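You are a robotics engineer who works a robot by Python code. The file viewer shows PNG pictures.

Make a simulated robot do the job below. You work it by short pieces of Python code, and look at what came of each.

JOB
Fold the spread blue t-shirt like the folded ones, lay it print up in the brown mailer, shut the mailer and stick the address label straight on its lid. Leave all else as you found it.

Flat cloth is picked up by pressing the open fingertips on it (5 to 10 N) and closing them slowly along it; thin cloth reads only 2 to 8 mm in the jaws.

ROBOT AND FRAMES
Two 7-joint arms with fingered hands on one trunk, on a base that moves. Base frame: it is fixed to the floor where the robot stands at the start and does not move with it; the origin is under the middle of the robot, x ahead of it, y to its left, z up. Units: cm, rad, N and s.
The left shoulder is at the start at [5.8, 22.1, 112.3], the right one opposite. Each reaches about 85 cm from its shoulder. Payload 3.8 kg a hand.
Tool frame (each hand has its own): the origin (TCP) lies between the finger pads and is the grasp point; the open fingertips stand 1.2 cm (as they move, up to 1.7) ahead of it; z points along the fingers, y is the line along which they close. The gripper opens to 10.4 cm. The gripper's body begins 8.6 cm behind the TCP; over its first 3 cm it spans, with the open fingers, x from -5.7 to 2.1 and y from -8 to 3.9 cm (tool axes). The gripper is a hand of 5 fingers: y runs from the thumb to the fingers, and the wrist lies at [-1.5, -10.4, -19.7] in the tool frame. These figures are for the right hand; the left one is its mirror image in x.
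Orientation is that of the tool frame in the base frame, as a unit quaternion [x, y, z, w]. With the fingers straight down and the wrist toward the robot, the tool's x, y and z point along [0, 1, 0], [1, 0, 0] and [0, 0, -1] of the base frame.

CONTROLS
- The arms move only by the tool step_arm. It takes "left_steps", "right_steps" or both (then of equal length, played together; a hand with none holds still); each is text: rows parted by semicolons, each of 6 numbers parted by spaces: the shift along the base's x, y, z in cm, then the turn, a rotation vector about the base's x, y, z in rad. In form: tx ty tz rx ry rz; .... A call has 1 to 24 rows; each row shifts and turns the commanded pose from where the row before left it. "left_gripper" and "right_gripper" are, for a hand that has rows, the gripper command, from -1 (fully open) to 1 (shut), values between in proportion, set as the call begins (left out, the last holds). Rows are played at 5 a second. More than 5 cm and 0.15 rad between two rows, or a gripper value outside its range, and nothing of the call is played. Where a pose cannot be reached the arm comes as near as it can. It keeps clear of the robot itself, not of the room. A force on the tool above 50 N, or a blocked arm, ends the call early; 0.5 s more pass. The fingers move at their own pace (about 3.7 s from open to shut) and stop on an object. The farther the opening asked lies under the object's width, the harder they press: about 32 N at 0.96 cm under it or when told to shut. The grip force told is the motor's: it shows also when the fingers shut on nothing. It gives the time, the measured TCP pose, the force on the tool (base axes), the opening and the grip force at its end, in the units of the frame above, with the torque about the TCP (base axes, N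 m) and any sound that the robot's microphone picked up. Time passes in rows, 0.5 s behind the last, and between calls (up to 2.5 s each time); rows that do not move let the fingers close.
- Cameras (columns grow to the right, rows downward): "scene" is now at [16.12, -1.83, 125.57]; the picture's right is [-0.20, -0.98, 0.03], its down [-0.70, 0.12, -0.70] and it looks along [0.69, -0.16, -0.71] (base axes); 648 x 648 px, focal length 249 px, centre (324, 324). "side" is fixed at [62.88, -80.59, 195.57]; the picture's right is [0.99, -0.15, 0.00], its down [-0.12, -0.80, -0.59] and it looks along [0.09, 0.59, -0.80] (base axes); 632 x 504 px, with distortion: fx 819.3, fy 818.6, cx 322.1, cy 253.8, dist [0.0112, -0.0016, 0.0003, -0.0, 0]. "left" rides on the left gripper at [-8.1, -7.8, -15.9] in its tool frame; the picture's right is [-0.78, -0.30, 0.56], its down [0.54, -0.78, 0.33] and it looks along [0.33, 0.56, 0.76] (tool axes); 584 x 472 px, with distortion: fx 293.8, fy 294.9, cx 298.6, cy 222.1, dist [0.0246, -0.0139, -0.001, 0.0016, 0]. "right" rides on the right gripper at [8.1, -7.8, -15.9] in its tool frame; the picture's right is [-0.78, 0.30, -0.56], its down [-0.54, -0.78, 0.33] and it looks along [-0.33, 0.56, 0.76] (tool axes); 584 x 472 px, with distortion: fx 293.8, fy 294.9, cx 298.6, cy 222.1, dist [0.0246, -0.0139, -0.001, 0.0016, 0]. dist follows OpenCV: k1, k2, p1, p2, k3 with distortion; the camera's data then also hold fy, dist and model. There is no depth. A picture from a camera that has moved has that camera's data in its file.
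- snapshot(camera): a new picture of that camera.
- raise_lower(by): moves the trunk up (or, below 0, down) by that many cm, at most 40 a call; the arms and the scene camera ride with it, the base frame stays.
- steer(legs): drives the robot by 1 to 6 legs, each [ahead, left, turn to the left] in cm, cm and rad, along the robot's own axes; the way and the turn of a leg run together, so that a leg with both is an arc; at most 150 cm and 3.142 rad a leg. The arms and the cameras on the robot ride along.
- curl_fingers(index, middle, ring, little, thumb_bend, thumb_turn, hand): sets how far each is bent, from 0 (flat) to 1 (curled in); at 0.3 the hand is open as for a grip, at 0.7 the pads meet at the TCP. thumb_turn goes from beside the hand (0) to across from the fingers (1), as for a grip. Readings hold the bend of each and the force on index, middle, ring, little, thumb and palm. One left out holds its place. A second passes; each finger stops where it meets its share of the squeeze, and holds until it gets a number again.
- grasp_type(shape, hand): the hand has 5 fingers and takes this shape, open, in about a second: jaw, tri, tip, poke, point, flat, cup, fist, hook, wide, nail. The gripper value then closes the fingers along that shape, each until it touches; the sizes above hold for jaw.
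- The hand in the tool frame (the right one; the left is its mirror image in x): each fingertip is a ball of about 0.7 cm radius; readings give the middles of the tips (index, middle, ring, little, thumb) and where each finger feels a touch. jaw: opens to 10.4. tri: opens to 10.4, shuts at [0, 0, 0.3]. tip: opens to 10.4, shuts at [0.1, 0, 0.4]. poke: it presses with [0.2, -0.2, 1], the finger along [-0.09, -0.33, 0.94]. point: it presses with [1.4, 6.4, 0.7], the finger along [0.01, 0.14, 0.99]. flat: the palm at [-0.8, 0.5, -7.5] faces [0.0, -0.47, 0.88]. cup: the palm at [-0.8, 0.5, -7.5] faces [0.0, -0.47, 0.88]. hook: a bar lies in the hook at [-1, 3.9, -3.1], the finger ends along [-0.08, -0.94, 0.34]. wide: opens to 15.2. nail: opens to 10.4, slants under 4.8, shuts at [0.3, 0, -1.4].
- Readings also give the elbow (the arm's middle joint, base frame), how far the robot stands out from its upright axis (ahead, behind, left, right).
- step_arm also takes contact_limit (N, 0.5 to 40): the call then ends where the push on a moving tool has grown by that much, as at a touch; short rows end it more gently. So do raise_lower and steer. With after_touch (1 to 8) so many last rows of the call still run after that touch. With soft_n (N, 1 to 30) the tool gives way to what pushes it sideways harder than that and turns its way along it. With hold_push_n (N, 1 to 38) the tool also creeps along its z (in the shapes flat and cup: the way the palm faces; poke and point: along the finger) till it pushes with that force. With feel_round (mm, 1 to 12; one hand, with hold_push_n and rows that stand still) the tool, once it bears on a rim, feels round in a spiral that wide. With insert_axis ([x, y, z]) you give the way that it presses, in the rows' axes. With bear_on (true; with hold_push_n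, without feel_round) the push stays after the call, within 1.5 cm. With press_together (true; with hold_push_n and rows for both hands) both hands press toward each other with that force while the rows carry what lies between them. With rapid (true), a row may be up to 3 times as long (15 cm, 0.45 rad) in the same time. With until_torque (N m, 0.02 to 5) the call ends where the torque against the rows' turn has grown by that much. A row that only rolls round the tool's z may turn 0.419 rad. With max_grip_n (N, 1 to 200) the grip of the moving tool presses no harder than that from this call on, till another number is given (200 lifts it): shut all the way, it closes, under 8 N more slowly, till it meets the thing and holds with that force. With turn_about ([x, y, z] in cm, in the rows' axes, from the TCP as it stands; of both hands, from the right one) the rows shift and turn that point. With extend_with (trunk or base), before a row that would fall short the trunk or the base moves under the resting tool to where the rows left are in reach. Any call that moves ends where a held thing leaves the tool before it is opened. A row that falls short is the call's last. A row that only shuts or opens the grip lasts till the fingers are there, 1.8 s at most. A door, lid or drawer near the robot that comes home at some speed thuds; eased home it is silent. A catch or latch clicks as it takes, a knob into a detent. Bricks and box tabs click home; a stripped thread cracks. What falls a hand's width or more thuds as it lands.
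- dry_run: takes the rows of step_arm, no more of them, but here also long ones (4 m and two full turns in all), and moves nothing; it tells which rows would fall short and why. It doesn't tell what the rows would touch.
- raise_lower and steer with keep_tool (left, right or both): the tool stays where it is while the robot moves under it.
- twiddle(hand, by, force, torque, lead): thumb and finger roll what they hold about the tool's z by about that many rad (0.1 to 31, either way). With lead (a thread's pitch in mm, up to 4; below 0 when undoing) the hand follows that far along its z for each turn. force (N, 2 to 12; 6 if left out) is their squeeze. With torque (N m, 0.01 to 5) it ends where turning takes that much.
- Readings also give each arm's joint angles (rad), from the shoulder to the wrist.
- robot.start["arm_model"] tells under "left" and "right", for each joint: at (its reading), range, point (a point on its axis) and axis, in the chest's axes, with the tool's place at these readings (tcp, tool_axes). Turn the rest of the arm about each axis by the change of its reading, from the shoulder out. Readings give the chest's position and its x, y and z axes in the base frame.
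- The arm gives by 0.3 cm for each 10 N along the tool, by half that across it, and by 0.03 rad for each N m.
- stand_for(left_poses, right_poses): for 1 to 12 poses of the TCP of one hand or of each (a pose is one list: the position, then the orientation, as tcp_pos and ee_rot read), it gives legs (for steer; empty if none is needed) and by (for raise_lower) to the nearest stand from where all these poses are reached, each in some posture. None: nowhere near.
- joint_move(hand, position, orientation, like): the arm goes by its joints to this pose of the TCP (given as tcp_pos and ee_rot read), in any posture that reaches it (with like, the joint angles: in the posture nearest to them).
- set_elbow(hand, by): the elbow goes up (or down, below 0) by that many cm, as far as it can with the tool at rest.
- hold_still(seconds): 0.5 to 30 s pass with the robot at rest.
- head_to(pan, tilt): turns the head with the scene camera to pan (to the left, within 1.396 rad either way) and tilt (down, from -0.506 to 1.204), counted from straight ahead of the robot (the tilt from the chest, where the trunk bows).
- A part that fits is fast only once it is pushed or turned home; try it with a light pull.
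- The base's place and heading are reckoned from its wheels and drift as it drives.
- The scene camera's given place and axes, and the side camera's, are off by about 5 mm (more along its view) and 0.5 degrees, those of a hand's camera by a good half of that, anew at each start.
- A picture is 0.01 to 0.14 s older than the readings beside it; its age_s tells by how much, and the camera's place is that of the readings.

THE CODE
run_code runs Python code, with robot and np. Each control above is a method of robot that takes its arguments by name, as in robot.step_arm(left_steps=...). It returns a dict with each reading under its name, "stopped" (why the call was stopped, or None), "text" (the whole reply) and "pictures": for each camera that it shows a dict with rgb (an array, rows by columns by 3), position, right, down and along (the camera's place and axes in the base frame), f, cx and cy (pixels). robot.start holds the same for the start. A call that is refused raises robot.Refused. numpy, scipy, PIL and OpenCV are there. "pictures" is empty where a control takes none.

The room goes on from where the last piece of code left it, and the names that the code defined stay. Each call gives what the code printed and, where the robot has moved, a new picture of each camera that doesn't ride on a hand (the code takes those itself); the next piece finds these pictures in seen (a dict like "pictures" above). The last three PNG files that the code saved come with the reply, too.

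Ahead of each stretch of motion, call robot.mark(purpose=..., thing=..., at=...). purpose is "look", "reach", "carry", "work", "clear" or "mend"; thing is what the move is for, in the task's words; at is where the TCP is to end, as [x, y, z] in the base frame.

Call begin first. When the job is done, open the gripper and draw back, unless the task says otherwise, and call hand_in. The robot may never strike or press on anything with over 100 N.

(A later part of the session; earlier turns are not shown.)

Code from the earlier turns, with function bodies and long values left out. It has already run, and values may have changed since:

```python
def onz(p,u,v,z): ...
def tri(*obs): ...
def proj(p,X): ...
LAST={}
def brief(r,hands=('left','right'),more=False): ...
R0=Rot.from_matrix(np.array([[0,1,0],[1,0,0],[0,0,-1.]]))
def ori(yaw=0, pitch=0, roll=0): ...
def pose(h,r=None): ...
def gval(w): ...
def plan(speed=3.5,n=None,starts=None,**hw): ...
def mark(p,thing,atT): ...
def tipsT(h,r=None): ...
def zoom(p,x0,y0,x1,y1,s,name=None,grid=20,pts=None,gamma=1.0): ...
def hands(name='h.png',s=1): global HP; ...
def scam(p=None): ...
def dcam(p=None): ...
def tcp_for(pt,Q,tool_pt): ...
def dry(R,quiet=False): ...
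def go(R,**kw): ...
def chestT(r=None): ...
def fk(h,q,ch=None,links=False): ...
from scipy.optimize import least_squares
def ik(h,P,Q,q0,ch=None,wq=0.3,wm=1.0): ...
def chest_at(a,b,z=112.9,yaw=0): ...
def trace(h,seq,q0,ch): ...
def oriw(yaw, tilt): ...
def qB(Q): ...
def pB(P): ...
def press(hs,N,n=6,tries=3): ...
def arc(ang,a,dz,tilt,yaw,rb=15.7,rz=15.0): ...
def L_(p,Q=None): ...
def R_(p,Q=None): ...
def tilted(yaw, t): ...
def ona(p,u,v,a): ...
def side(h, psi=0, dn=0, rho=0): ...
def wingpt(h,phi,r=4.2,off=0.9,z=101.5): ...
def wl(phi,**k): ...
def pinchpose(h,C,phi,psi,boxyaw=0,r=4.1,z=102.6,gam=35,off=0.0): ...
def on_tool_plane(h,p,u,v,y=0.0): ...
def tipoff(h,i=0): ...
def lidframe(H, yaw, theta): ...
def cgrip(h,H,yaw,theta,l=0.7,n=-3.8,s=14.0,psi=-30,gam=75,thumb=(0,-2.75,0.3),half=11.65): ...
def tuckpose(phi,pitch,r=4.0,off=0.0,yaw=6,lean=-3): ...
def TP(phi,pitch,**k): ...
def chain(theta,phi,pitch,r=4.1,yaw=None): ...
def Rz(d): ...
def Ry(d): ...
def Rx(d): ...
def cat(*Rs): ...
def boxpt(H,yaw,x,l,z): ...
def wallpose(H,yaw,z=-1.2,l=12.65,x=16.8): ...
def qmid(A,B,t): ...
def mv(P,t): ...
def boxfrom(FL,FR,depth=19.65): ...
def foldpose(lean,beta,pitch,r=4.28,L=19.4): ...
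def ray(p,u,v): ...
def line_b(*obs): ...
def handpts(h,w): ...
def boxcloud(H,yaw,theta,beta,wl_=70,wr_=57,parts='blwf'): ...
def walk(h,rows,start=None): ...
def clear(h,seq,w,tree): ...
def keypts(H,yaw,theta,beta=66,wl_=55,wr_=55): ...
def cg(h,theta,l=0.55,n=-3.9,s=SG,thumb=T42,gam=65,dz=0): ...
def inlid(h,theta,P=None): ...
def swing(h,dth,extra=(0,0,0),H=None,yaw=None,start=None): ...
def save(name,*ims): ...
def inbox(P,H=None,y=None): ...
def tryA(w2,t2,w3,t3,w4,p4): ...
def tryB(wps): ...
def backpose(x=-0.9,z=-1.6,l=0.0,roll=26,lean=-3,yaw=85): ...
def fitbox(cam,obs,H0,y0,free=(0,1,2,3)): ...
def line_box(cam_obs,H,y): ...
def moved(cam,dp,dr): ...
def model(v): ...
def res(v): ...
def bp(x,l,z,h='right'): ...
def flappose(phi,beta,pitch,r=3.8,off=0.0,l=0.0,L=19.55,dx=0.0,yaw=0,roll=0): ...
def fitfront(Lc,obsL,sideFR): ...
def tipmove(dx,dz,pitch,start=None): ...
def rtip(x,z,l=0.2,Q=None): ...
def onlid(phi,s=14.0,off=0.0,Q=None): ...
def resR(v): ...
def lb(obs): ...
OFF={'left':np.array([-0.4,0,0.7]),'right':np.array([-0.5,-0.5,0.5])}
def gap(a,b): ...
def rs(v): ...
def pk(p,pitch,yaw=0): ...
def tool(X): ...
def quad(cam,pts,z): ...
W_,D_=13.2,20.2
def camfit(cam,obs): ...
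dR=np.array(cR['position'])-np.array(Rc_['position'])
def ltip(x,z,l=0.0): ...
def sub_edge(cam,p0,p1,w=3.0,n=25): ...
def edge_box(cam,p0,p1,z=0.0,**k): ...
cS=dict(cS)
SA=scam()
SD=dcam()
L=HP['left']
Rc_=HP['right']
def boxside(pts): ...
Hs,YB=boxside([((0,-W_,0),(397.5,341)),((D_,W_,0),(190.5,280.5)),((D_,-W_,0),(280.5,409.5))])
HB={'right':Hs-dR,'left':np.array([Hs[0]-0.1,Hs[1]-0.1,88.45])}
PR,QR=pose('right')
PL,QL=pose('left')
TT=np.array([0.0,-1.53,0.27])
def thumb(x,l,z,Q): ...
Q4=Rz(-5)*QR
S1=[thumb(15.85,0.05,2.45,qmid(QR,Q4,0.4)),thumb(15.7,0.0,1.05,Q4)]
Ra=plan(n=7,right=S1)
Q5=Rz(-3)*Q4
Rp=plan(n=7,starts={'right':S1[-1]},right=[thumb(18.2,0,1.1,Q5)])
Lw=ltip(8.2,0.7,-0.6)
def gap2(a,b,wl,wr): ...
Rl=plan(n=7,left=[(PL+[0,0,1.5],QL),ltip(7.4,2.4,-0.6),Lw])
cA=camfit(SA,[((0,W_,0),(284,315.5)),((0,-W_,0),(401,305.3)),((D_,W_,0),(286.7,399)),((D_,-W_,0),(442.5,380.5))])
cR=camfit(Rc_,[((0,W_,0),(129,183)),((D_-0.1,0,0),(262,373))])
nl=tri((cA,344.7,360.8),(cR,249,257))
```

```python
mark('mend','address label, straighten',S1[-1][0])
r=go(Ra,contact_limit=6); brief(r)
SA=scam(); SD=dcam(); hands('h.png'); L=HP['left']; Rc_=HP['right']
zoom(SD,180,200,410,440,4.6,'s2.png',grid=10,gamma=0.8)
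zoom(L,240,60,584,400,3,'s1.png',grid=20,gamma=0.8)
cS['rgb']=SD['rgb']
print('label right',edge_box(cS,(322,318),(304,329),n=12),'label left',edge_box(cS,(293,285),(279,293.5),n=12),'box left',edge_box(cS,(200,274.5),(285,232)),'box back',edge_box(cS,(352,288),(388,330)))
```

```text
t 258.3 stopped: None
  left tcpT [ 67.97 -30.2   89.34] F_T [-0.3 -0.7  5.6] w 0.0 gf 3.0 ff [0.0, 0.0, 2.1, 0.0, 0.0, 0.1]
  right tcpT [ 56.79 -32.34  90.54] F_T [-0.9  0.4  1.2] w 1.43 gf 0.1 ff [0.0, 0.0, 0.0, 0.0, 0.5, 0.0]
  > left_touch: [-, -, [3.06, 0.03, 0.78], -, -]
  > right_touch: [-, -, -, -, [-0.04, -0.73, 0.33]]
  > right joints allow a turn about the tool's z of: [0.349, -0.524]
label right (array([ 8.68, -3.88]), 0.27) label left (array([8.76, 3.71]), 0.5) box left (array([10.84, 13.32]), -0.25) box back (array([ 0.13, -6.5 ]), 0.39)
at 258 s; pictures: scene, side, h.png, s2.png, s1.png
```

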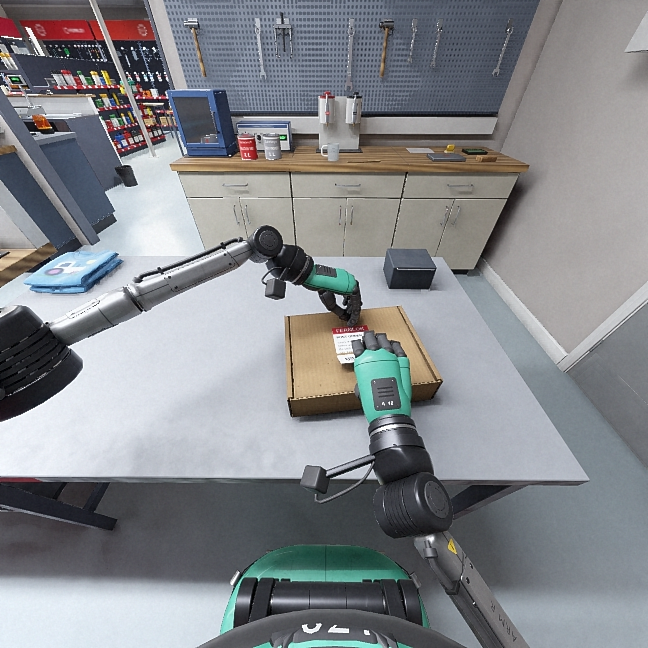

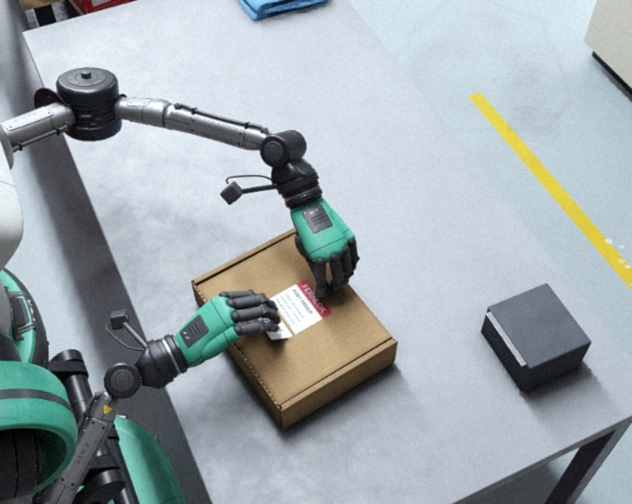

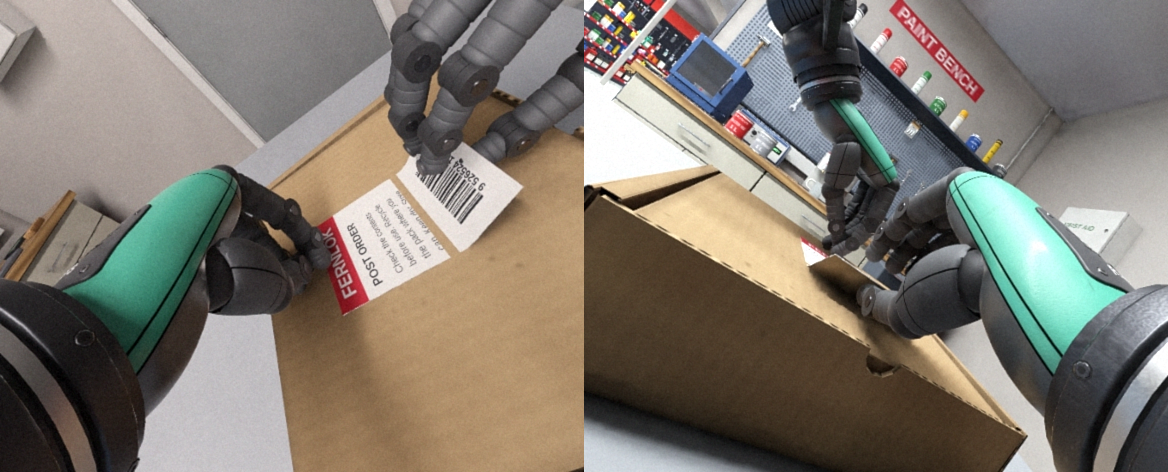

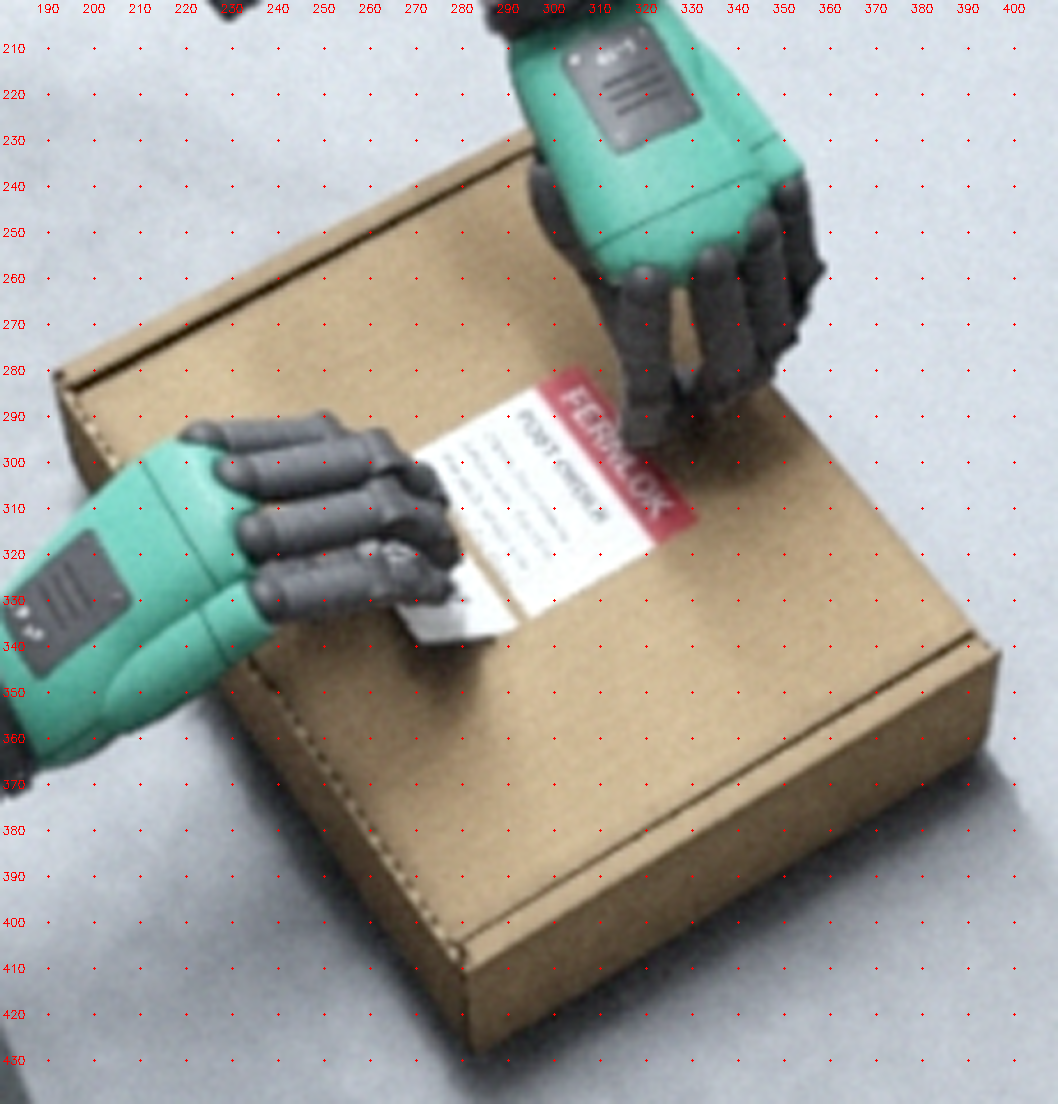

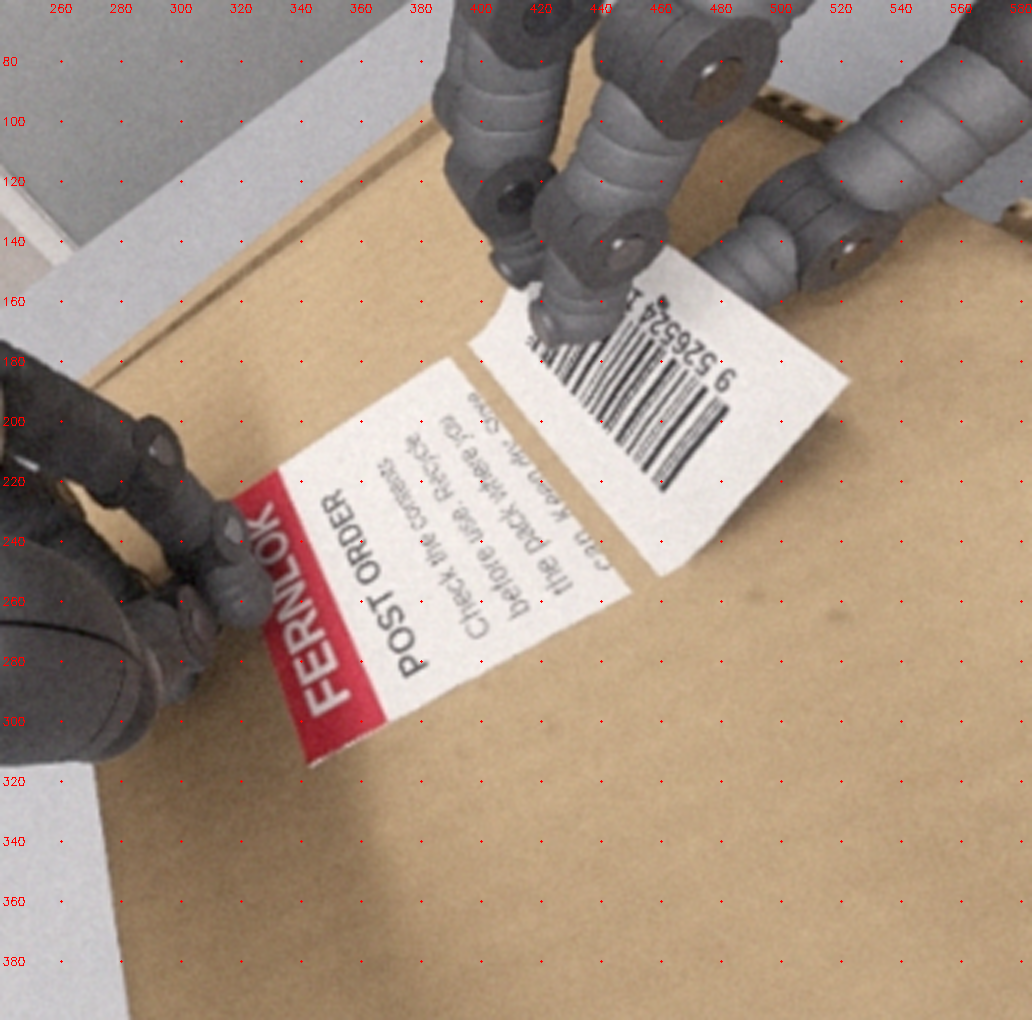

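```python
PR,QR=pose('right'); PL,QL=pose('left')
QW=Rz(YB)*Ry(-1)*Rx(-2)*Rz(-90)*R0; MT=(0,0,0.35)
Lw=ltip(9.0,1.0,-0.05)
print(gap2(Lw,(PR,QR),3.2,1.5))
Rl=plan(n=8,left=[(PL+[0,0,1.8],qmid(QL,QW,0.2)),ltip(8.2,2.6,0),Lw])
mark('work','address label, press on',ltip(9.0,0.6,0)[0])
r=go(Rl,grip={'left':gval(3.2)})
ok=press(('left',),16,n=5)
print(inbox(tipsT('left'),HB['left'],YB)); print(LAST['left_fingertips'])
SA=scam(); SD=dcam(); hands('h.png')
```

```text
3.5
t 261.9 stopped: None
  left tcpT [ 63.16 -31.28  89.68] F_T [ 2.   1.9 15.4] w 3.5 gf 0.0 ff [0.0, 0.0, 0.0, 0.0, 15.0, 0.1]
  > left_mean force: [1.03, 2.15, 14.1]
  > left_touch: [-, -, -, -, [-0.24, -2.75, 1.25]]
  > right_mean force: [0.97, 0.29, 0.3]
  > left joints allow a turn about the tool's z of: [2.443, -3.316]
[[ 9.44 -2.27  0.97]
 [ 7.74 -2.4   0.87]
 [ 5.99 -2.31  1.34]
 [ 4.68 -2.49  2.5 ]
 [ 8.93  2.37  0.86]]
[[-0.58, 2.28, 0.31], [1.11, 2.42, 0.45], [2.87, 2.35, 0.01], [4.2, 2.57, -1.12], [-0.04, -2.36, 0.3]]
at 262 s; pictures: scene, side, h.png
```

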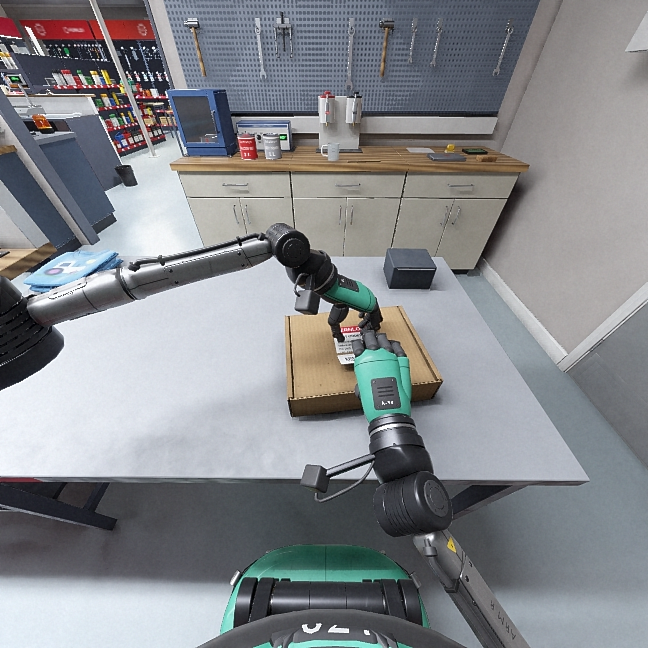

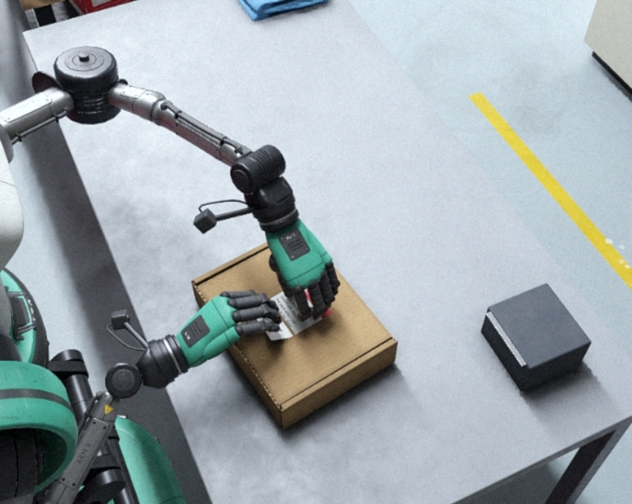

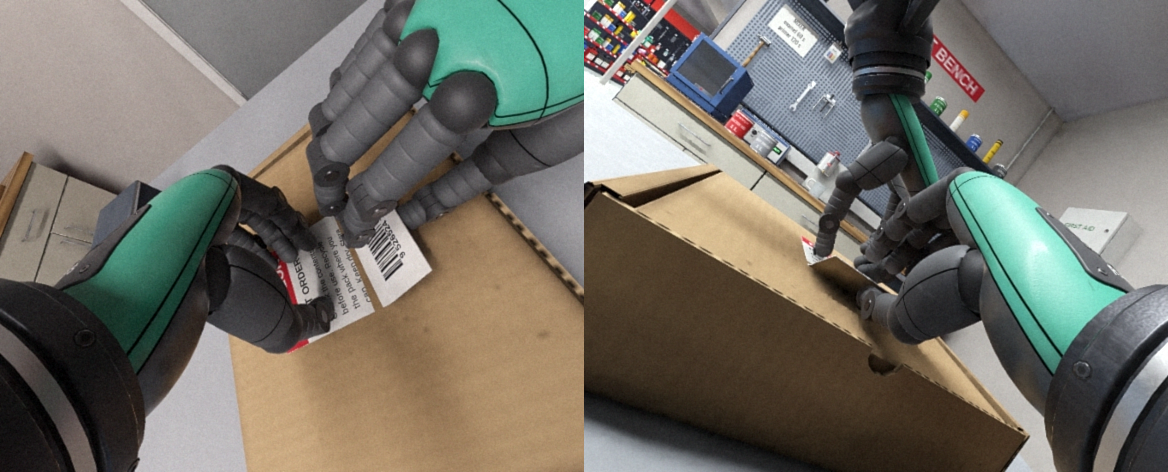

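```python
PL,QL=pose('left'); th=PL+QL.apply([-0.2,-2.7,1.2]); Rr=Rz(YB)*Rx(5.0)*Rz(-YB)
r=go(plan(n=3,left=[(th+Rr.apply(PL-th),Rr*QL)])); brief(r,('left',))
PR,QR=pose('right'); TT=np.array(LAST['right_fingertips'][4]); t0=inbox(PR+QR.apply(TT),HB['right'],YB)[0]; print(t0)
Q5=Rz(-3)*QR
mark('clear','address label',thumb(t0[0]+2.4,t0[1],t0[2]+0.1,Q5)[0])
r=go(plan(n=9,right=[thumb(t0[0]+2.4,t0[1],t0[2]+0.1,Q5)]),contact_limit=12); brief(r)
SA=scam(); SD=dcam(); hands('h.png'); L=HP['left']
zoom(L,240,100,520,400,3.5,'s1.png',grid=20,gamma=0.8)
```

```text
t 263.0 stopped: None
  left tcpT [ 63.14 -31.74  89.63] F_T [ 2.4 -1.  18.1] w 2.95 gf 0.2 ff [14.0, 3.6, 0.0, 0.0, 0.1, 0.0]
  > left_touch: [[-0.94, 2.11, 1.18], [0.96, 1.87, 1.15], -, -, -]
  > left joints allow a turn about the tool's z of: [1.745, -3.491]
[15.8  -0.01  1.05]
t 265.9 stopped: None
  left tcpT [ 63.11 -31.52  89.68] F_T [ 1.4  3.  19.3] w 3.23 gf 0.1 ff [14.1, 5.2, 0.1, 0.1, 0.0, 0.1]
  right tcpT [ 54.56 -32.76  90.59] F_T [0.7 0.3 0.2] w 1.52 gf 0.1 ff [0.0, 0.0, 0.0, 0.1, 0.1, 0.0]
  > left_touch: [[-0.91, 2.27, 1.17], [0.84, 2.21, 1.18], -, -, -]
  > right joints allow a turn about the tool's z of: [0.175, -0.175]
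at 266 s; pictures: scene, side, h.png, s1.png
```

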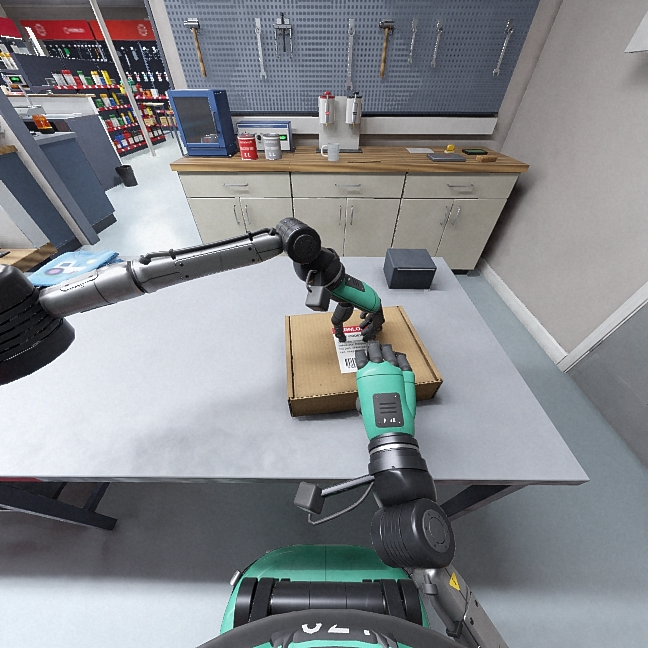

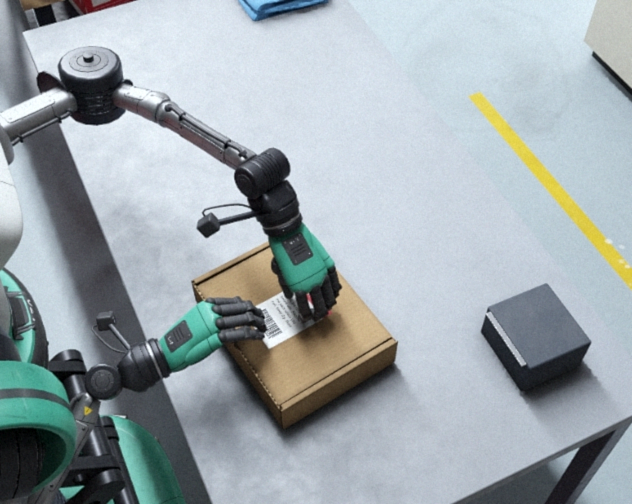

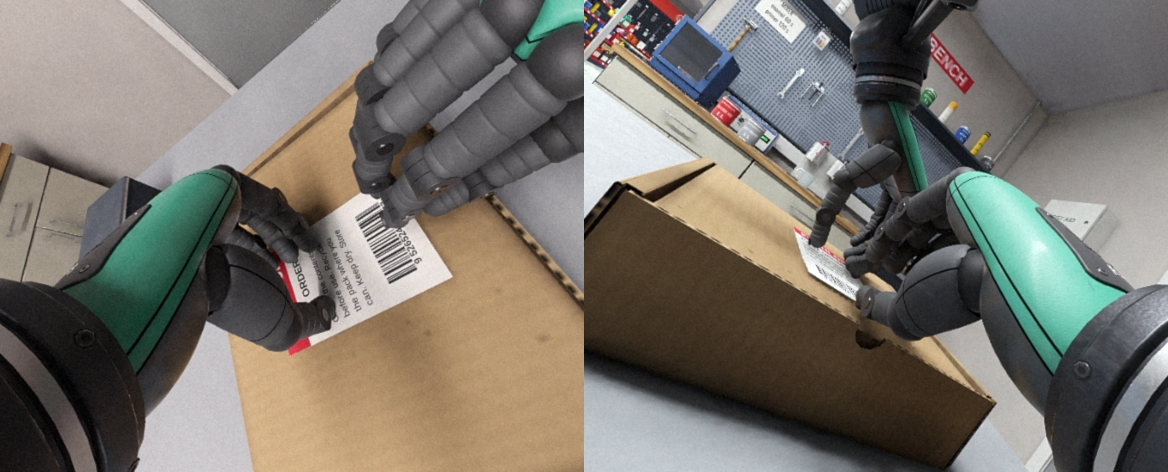

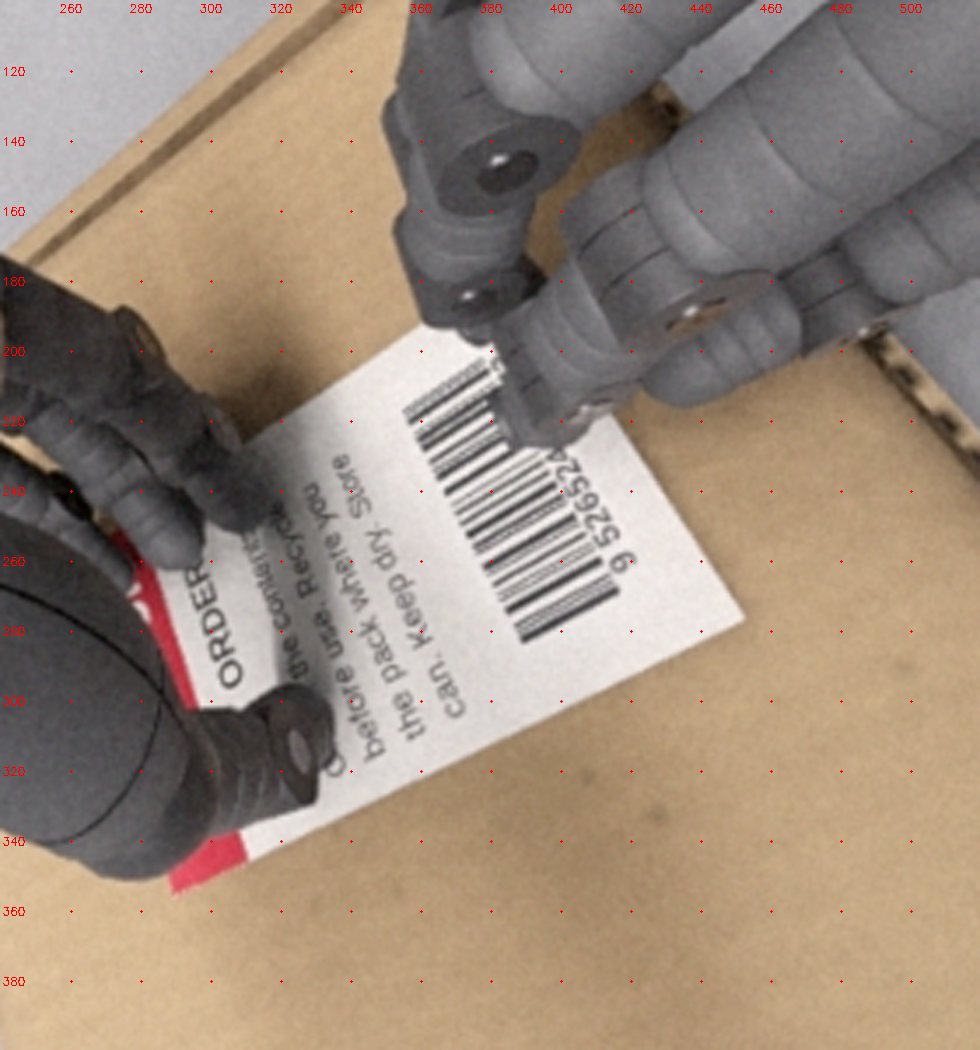

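```python
cS['rgb']=SD['rgb']
print('label right',edge_box(cS,(298,332),(273,347),n=20),'box left',edge_box(cS,(200,274.5),(262,243.5)),'box back',edge_box(cS,(352,288),(388,330)))
PR,QR=pose('right'); PL,QL=pose('left')
bk0=backpose(x=-2.6,z=0.8,l=-7,roll=24,lean=0,yaw=80); bk=backpose(x=-1.15,z=-1.9,l=-7,roll=24,lean=0,yaw=80)
Qa=ori(22,-60)
Rb=plan(speed=3.5,right=[(PR+[1.6,-3.2,1.2],qmid(QR,Qa,0.25)),(np.array([61.5,-43,92.8]),Qa),(np.array([71,-44,94.5]),qmid(Qa,bk[1],0.55)),bk0,bk])
sr=walk('right',Rb['right']); T=boxcloud(Hs,YB,90,90,90,90); OFF['right']=HB['right']-Hs
print(clear('right',sr,1.5,T)); print([gap2((PL,QL),b,3.2,1.5) for b in sr])
print([round(float(np.linalg.norm(P+Q.apply([-1.5,-10.4,-19.7])-[19,-48.7,112])),1) for P,Q in sr]); dry(Rb)
```

```text
label right (array([13.59, -3.89]), -0.79) box left (array([12.97, 13.31]), -0.14) box back (array([ 0.1, -6.5]), 0.1)
[0.9, 1.7, 2.1, 2.5, 2.8, 3.2, 3.7, 4.0, 4.4, 4.6, 4.6, 3.9, 2.9, 2.3, 2.1, 1.3, 0.1]
[5.2, 3.9, 3.3, 4.7, 5.1, 5.5, 5.9, 6.0, 6.2, 6.6, 6.7, 6.2, 5.9, 6.1, 6.4, 5.9, 5.4]
[26.1, 25.0, 25.6, 28.2, 30.4, 32.6, 35.1, 38.0, 41.1, 44.2, 47.4, 50.6, 53.7, 56.8, 59.6, 59.9, 59.4]
dry 17 rows: every row is in reach
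at 266 s; pictures: scene, side
```

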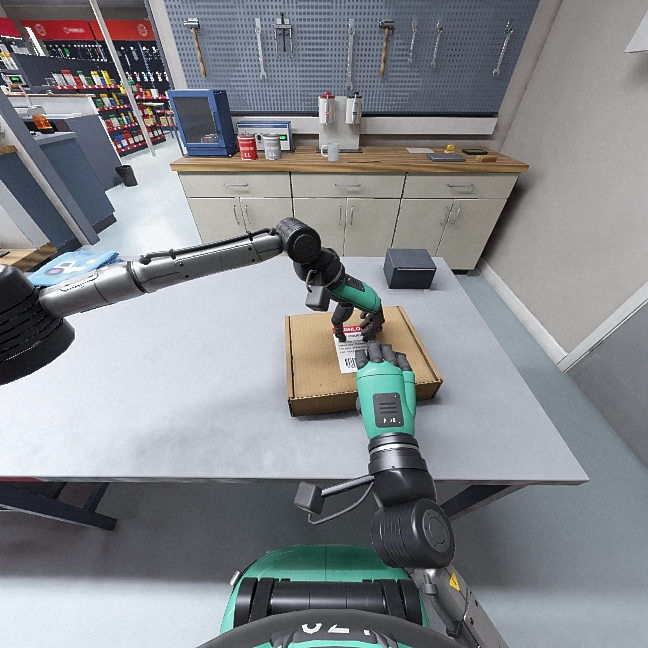

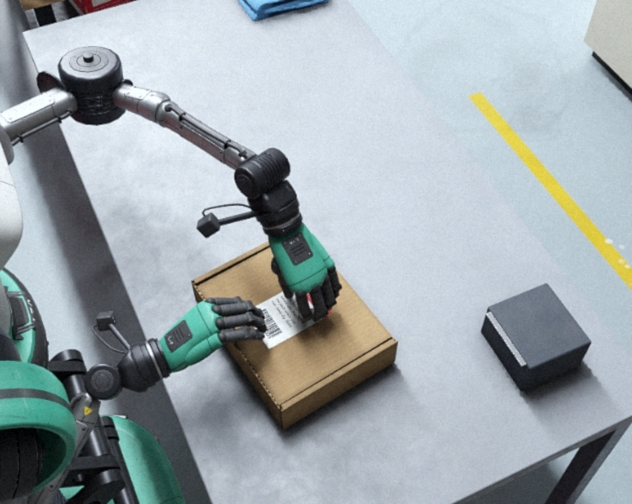

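```python
Rb=plan(speed=3.5,right=[(PR+[2.3,-3.0,1.0],qmid(QR,Qa,0.22)),(np.array([61.5,-43,92.8]),Qa),(np.array([71,-44,94.5]),qmid(Qa,bk[1],0.55)),bk0,bk])
mark('reach','mailer back wall',bk[0])
r=go(Rb); brief(r,('right',))
PL,QL=pose('left')
W=[(PL+Rz(YB).apply([-3.2,0.5,0.15]),QL),(PL+Rz(YB).apply([-6.3,0.5,0.15]),QL)]
mark('work','address label, smooth',W[-1][0])
r=go(plan(n=8,left=W),hold_push_n=9); brief(r)
print(inbox(tipsT('left'),HB['left'],YB))
SA=scam(); SD=dcam(); hands('h.png')
```

```text
t 270.0 stopped: None
  right tcpT [ 74.55 -37.44  86.29] F_T [ 0.9  0.3 -0.1] w 1.52 gf 0.0 ff [0.0, 0.1, 0.0, 0.0, 0.5, 0.1]
  > left_touch: [[-0.98, 2.42, 1.18], [0.93, 2.07, 1.14], -, -, -]
  > right_touch: [-, -, -, -, [1.0, -2.95, -2.9]]
  > right joints allow a turn about the tool's z of: [0.873, -0.349]
t 272.1 stopped: None
  left tcpT [ 56.92 -31.91  89.55] F_T [2.5 0.3 7.3] w 3.23 gf 0.1 ff [5.3, 1.7, 0.0, 0.0, 0.2, 0.0]
  right tcpT [ 74.65 -37.47  86.23] F_T [ 0.7  0.3 -0.4] w 1.5 gf 0.2 ff [0.1, 0.0, 0.0, 0.0, 0.0, 0.0]
  > left_touch: [[-1.0, 2.25, 1.19], [0.78, 2.04, 1.11], -, -, -]
  > left joints allow a turn about the tool's z of: [2.793, -2.967]
[[15.77 -1.75  0.71]
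 [14.07 -1.97  0.72]
 [12.25 -2.02  1.04]
 [10.94 -2.28  2.18]
 [15.2   2.71  0.9 ]]
at 272 s; pictures: scene, side, h.png
```

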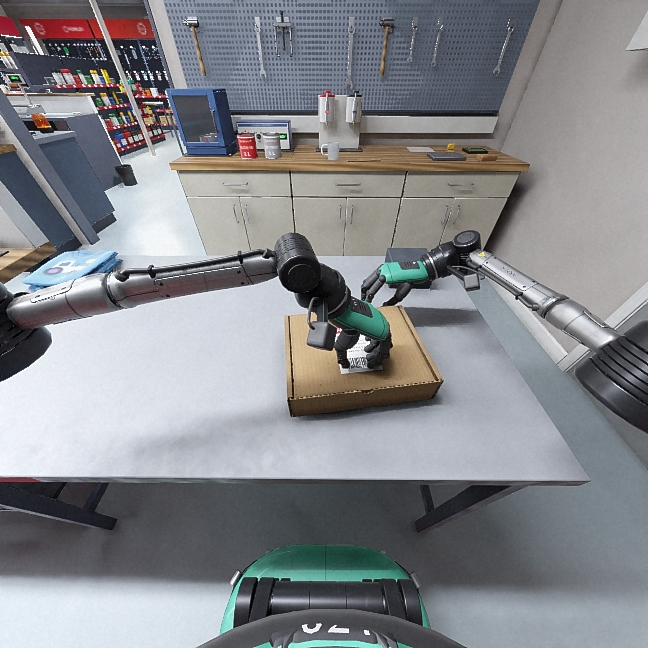

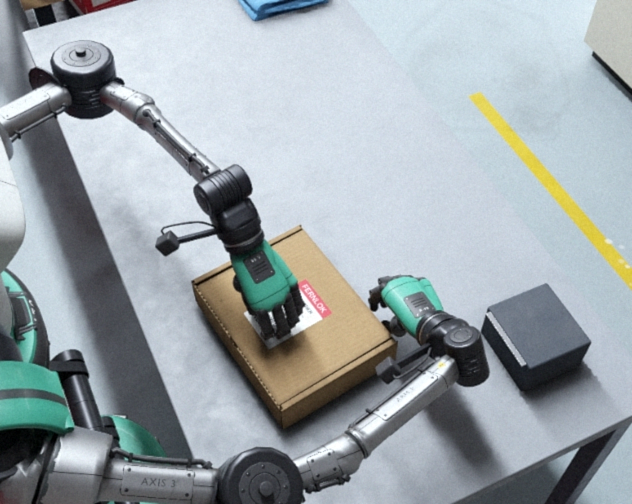

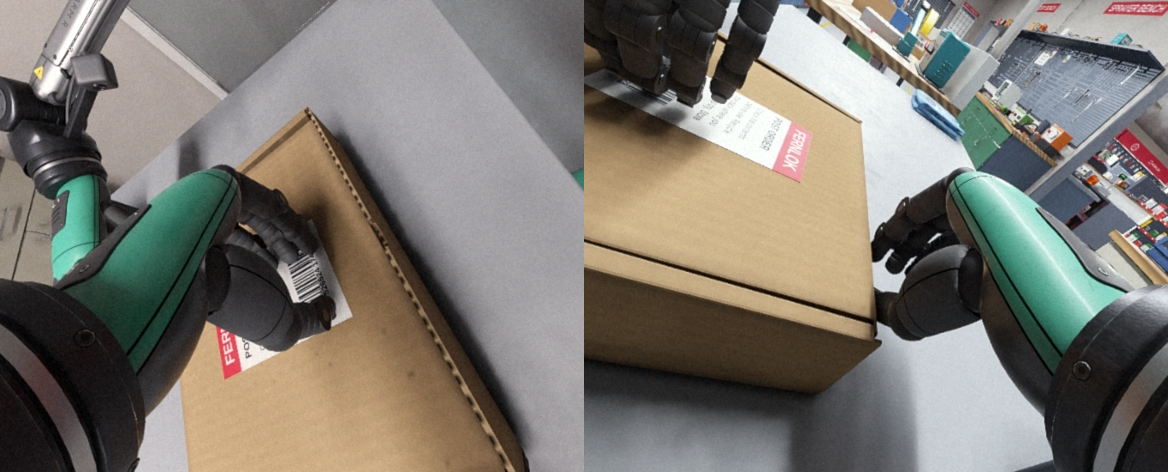

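```python
PL,QL=pose('left'); c=PL+QL.apply([0,0,1.1]); Rr=Rz(YB)*Rx(-5.0)*Rz(-YB); Q6=Rr*QL; P6=c+Rr.apply(PL-c)
W=[(P6+Rz(YB).apply([-0.5,-0.9,0.05]),Q6),(P6+Rz(YB).apply([4.5,-1.0,0.05]),Q6),(P6+Rz(YB).apply([9.3,-1.0,0.05]),Q6)]
R=plan(n=12,left=W); print([gap2(a,pose('right'),3.2,1.5) for a in walk('left',R['left'])])
mark('work','address label, smooth',W[-1][0])
r=go(R,hold_push_n=9); brief(r)
print(inbox(tipsT('left'),HB['left'],YB))
SA=scam(); SD=dcam(); hands('h.png')
```

```text
[11.5, 11.7, 11.7, 11.3, 10.2, 8.7, 7.2, 6.1, 5.0, 3.9, 3.2, 2.8]
t 274.8 stopped: None
  left tcpT [ 65.85 -31.51  89.73] F_T [-3.3 -1.3  9.5] w 3.27 gf 0.0 ff [0.1, 0.0, 0.0, 0.0, 9.2, 0.1]
  right tcpT [ 74.56 -37.5   86.27] F_T [ 1.1  0.3 -0.5] w 1.5 gf 0.0 ff [0.0, 0.0, 0.0, 0.1, 0.6, 0.0]
  > left_touch: [-, -, -, -, [-0.39, -2.83, 1.23]]
  > right_touch: [-, -, -, -, [0.9, -2.98, -2.84]]
  > left joints allow a turn about the tool's z of: [1.396, -3.491]
[[ 6.79 -2.96  0.98]
 [ 5.15 -2.95  0.94]
 [ 3.37 -2.94  1.36]
 [ 2.05 -3.13  2.5 ]
 [ 6.17  1.78  0.89]]
at 275 s; pictures: scene, side, h.png
```

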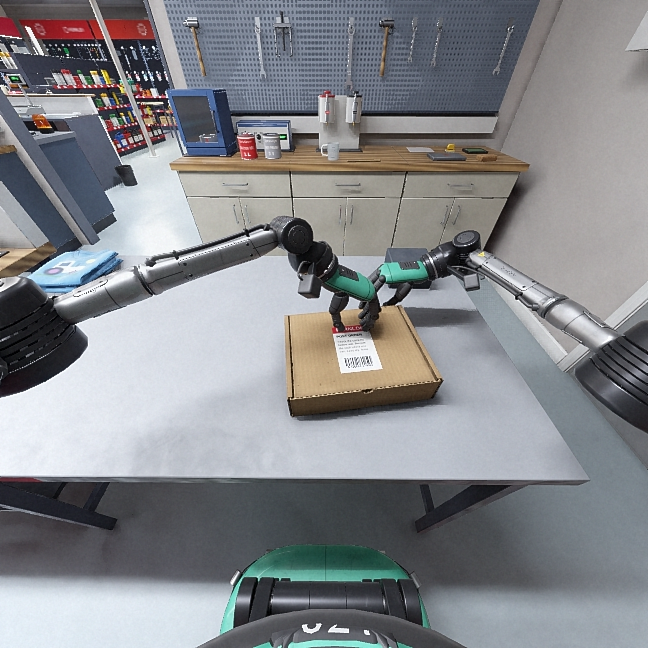

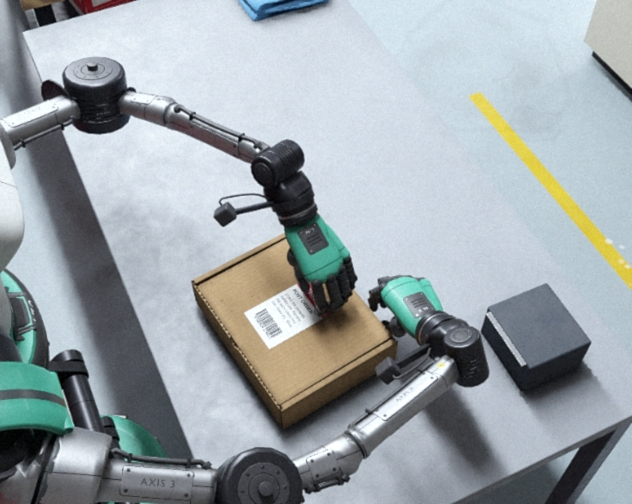

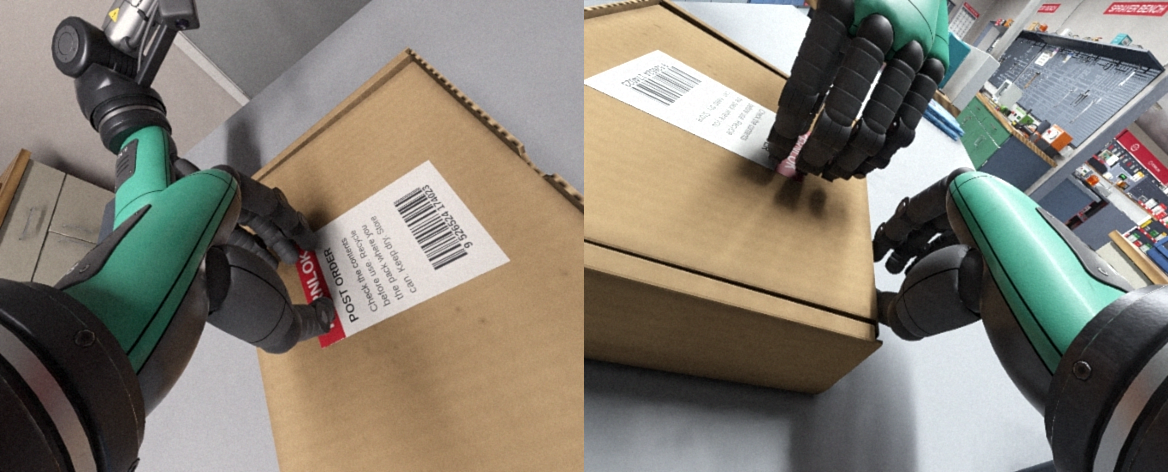

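```python
PL,QL=pose('left'); PR,QR=pose('right'); c=PL+QL.apply([0,0,1.1]); Rr=Rz(YB)*Rx(5.0)*Rz(-YB); Q7=Rr*QL; P7=c+Rr.apply(PL-c)+Rz(YB).apply([0.15,0.3,-0.1])
r=go(plan(n=3,left=[(P7,Q7)])); brief(r,('left',))
PL,QL=pose('left')
QE=Rx(-20)*Rz(-70)*R0
Rl=plan(n=13,left=[(PL+[0,0.6,4.0],QL),(np.array([62,-20,99.]),qmid(QL,QE,0.5)),(np.array([58,-5,103.]),QE)])['left']
Rr_=plan(n=10,right=[(PR+[-5.0,1.3,0],QR)])['right']
R={'left':Rl,'right':np.vstack([np.zeros((3,6)),Rr_])}
print([gap2(a,b,3.2,1.5) for a,b in zip(walk('left',R['left']),walk('right',R['right']))])
mark('mend','mailer, back to its place',PR+[-5.0,1.3,0])
r=go(R,grip={'left':-1}); brief(r)
SA=scam(); SD=dcam(); hands('h.png')
zoom(SD,140,210,400,450,4.2,'s2.png',grid=10,gamma=0.8)
```

```text
t 275.9 stopped: None
  left tcpT [ 66.03 -31.43  89.77] F_T [-2.5 -1.7  9.3] w 3.33 gf 0.0 ff [8.0, 0.9, 0.0, 0.0, 0.1, 0.0]
  > left_touch: [[-1.06, 2.5, 1.24], [0.96, 2.08, 1.21], -, -, -]
  > right_touch: [-, -, -, -, [0.9, -3.18, -2.91]]
  > left joints allow a turn about the tool's z of: [1.222, -3.142]
[3.1, 4.1, 5.8, 8.3, 11.2, 14.2, 16.9, 19.4, 22.0, 24.5, 27.1, 29.0, 29.9]
t 279.7 stopped: None
  left tcpT [ 58.25  -4.74 102.38] F_T [-0.   0.3  0.5] w 9.85 gf 0.1 ff [0.0, 0.0, 0.0, 0.0, 0.1, 0.1]
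  right tcpT [ 69.6  -36.09  86.27] F_T [ 1.   0.  -0.2] w 1.57 gf 0.0 ff [0.6, 0.0, 0.0, 0.0, 0.0, 0.1]
  > right_touch: [[1.29, 1.68, -0.03], -, -, -, -]
  > left joints allow a turn about the tool's z of: [2.443, -3.84]
  > right joints allow a turn about the tool's z of: [0.698, -1.222]
at 280 s; pictures: scene, side, h.png, s2.png
```

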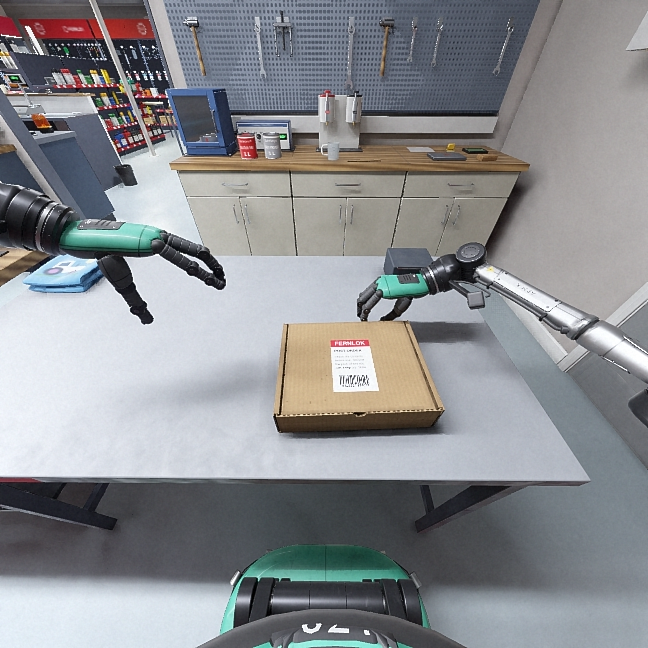

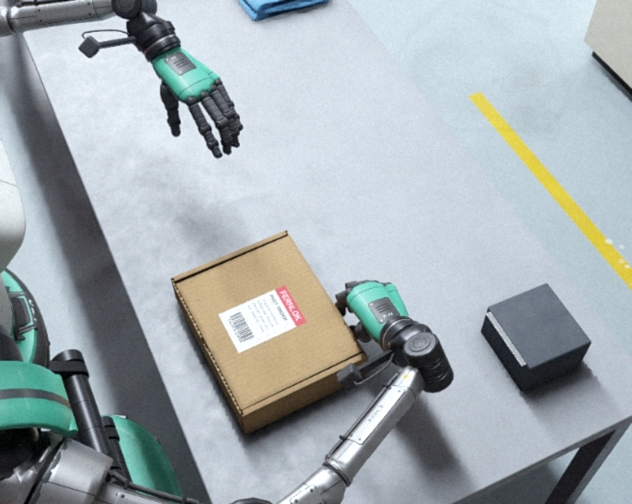

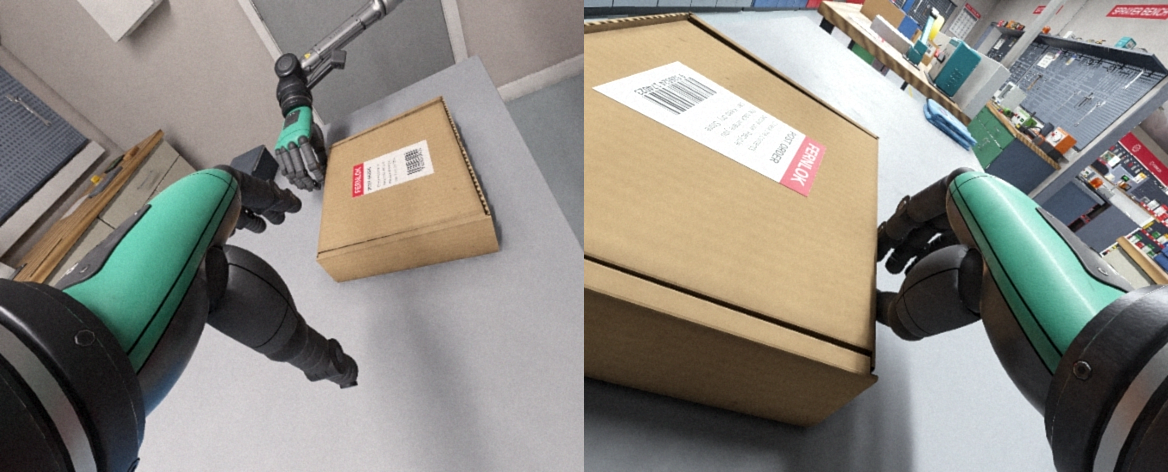

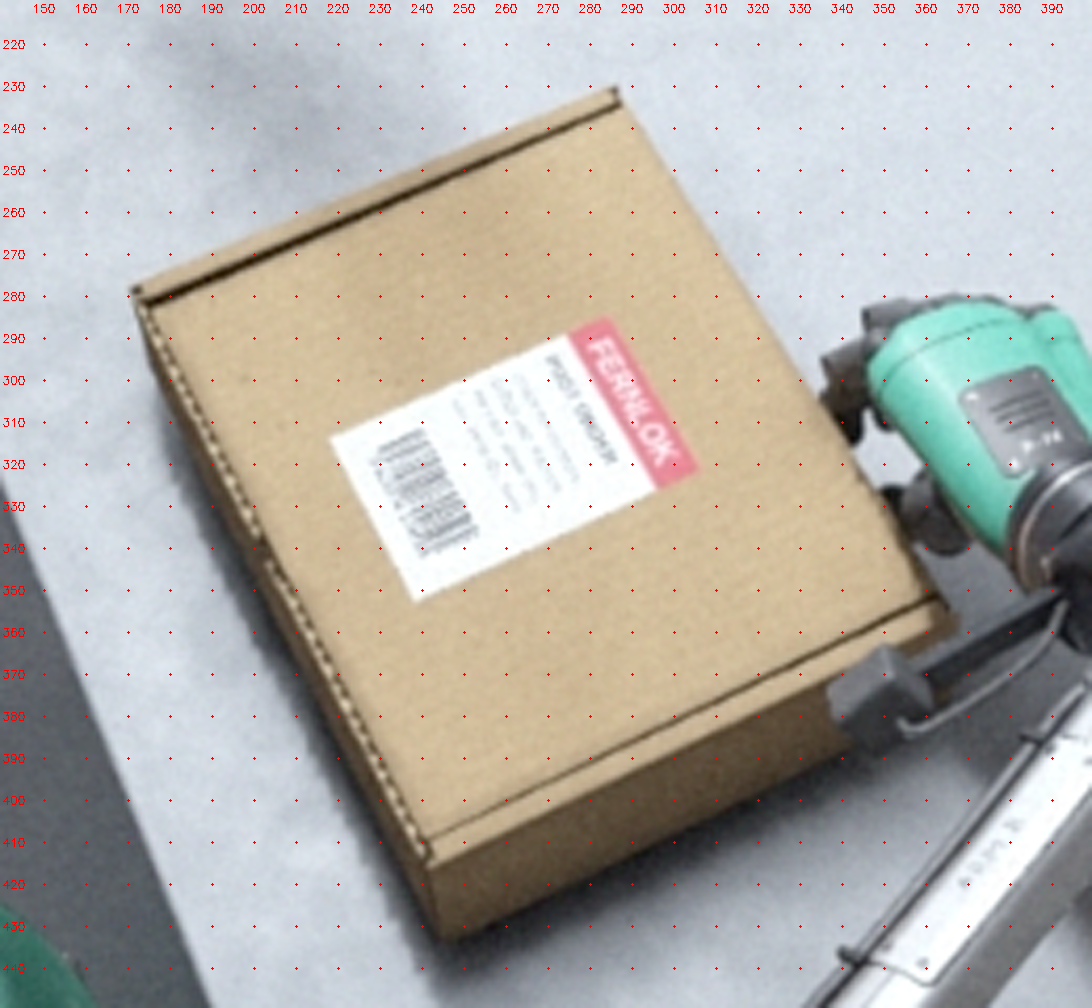

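```python
print(pose('right')); print(pose('left'))
```

```text
(array([ 69.59515547, -36.0923861 ,  86.27      ]), Rotation.from_matrix(array([[-0.99704411,  0.04307266, -0.06362221],
                            [ 0.01356487,  0.91375513,  0.40603885],
                            [ 0.0756243 ,  0.40397562, -0.91163845]])))
(array([ 58.25267297,  -4.7398409 , 102.38      ]), Rotation.from_matrix(array([[ 0.93808458,  0.34639308,  0.00302616],
                            [ 0.32797723, -0.88533249, -0.32957141],
                            [-0.11148209,  0.31015837, -0.9441258 ]])))
at 280 s; pictures: none, as the robot has not moved
```

```python
P,Q=pose('right')
P1=P+np.array([1.6,0,1.0]); P2=P+np.array([1.8,-2.5,9.5]); P3=np.array([66.5,-50,103.])
R1=plan(speed=2.2,right=[(P1,Q),(P2,Q)])
R2=plan(speed=3.0,starts={'right':(P2,Q)},right=[(P3,Q)])
print(len(R1['right']),len(R2['right']))
both={'right':np.vstack([R1['right'],R2['right']])}
print(dry(both,True))
mark('clear','mailer',P3)
r=go(R1); brief(r,('right',))
if r['stopped'] is None:
    R2=plan(n=10,right=[(P3,Q)])
    r=go(R2,grip={'right':-1}); brief(r)
```

```text
6 6
True
t 281.2 stopped: None
  right tcpT [ 71.36 -38.61  95.76] F_T [ 0.6  0.2 -0.5] w 1.5 gf 0.0 ff [0.0, 0.0, 0.0, 0.1, 0.0, 0.0]
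  > right joints allow a turn about the tool's z of: [0.698, -0.873]
t 283.4 stopped: None
  left tcpT [ 58.24  -4.75 102.38] F_T [0.2 0.4 0.5] w 9.85 gf 0.0 ff [0.0, 0.0, 0.0, 0.0, 0.0, 0.1]
  right tcpT [ 66.46 -50.08 102.97] F_T [ 0.6  0.1 -0.4] w 10.1 gf 0.0 ff [0.1, 0.1, 0.1, 0.0, 0.0, 0.0]
  > right joints allow a turn about the tool's z of: [0.873, -0.698]
at 283 s; pictures: scene, side
```

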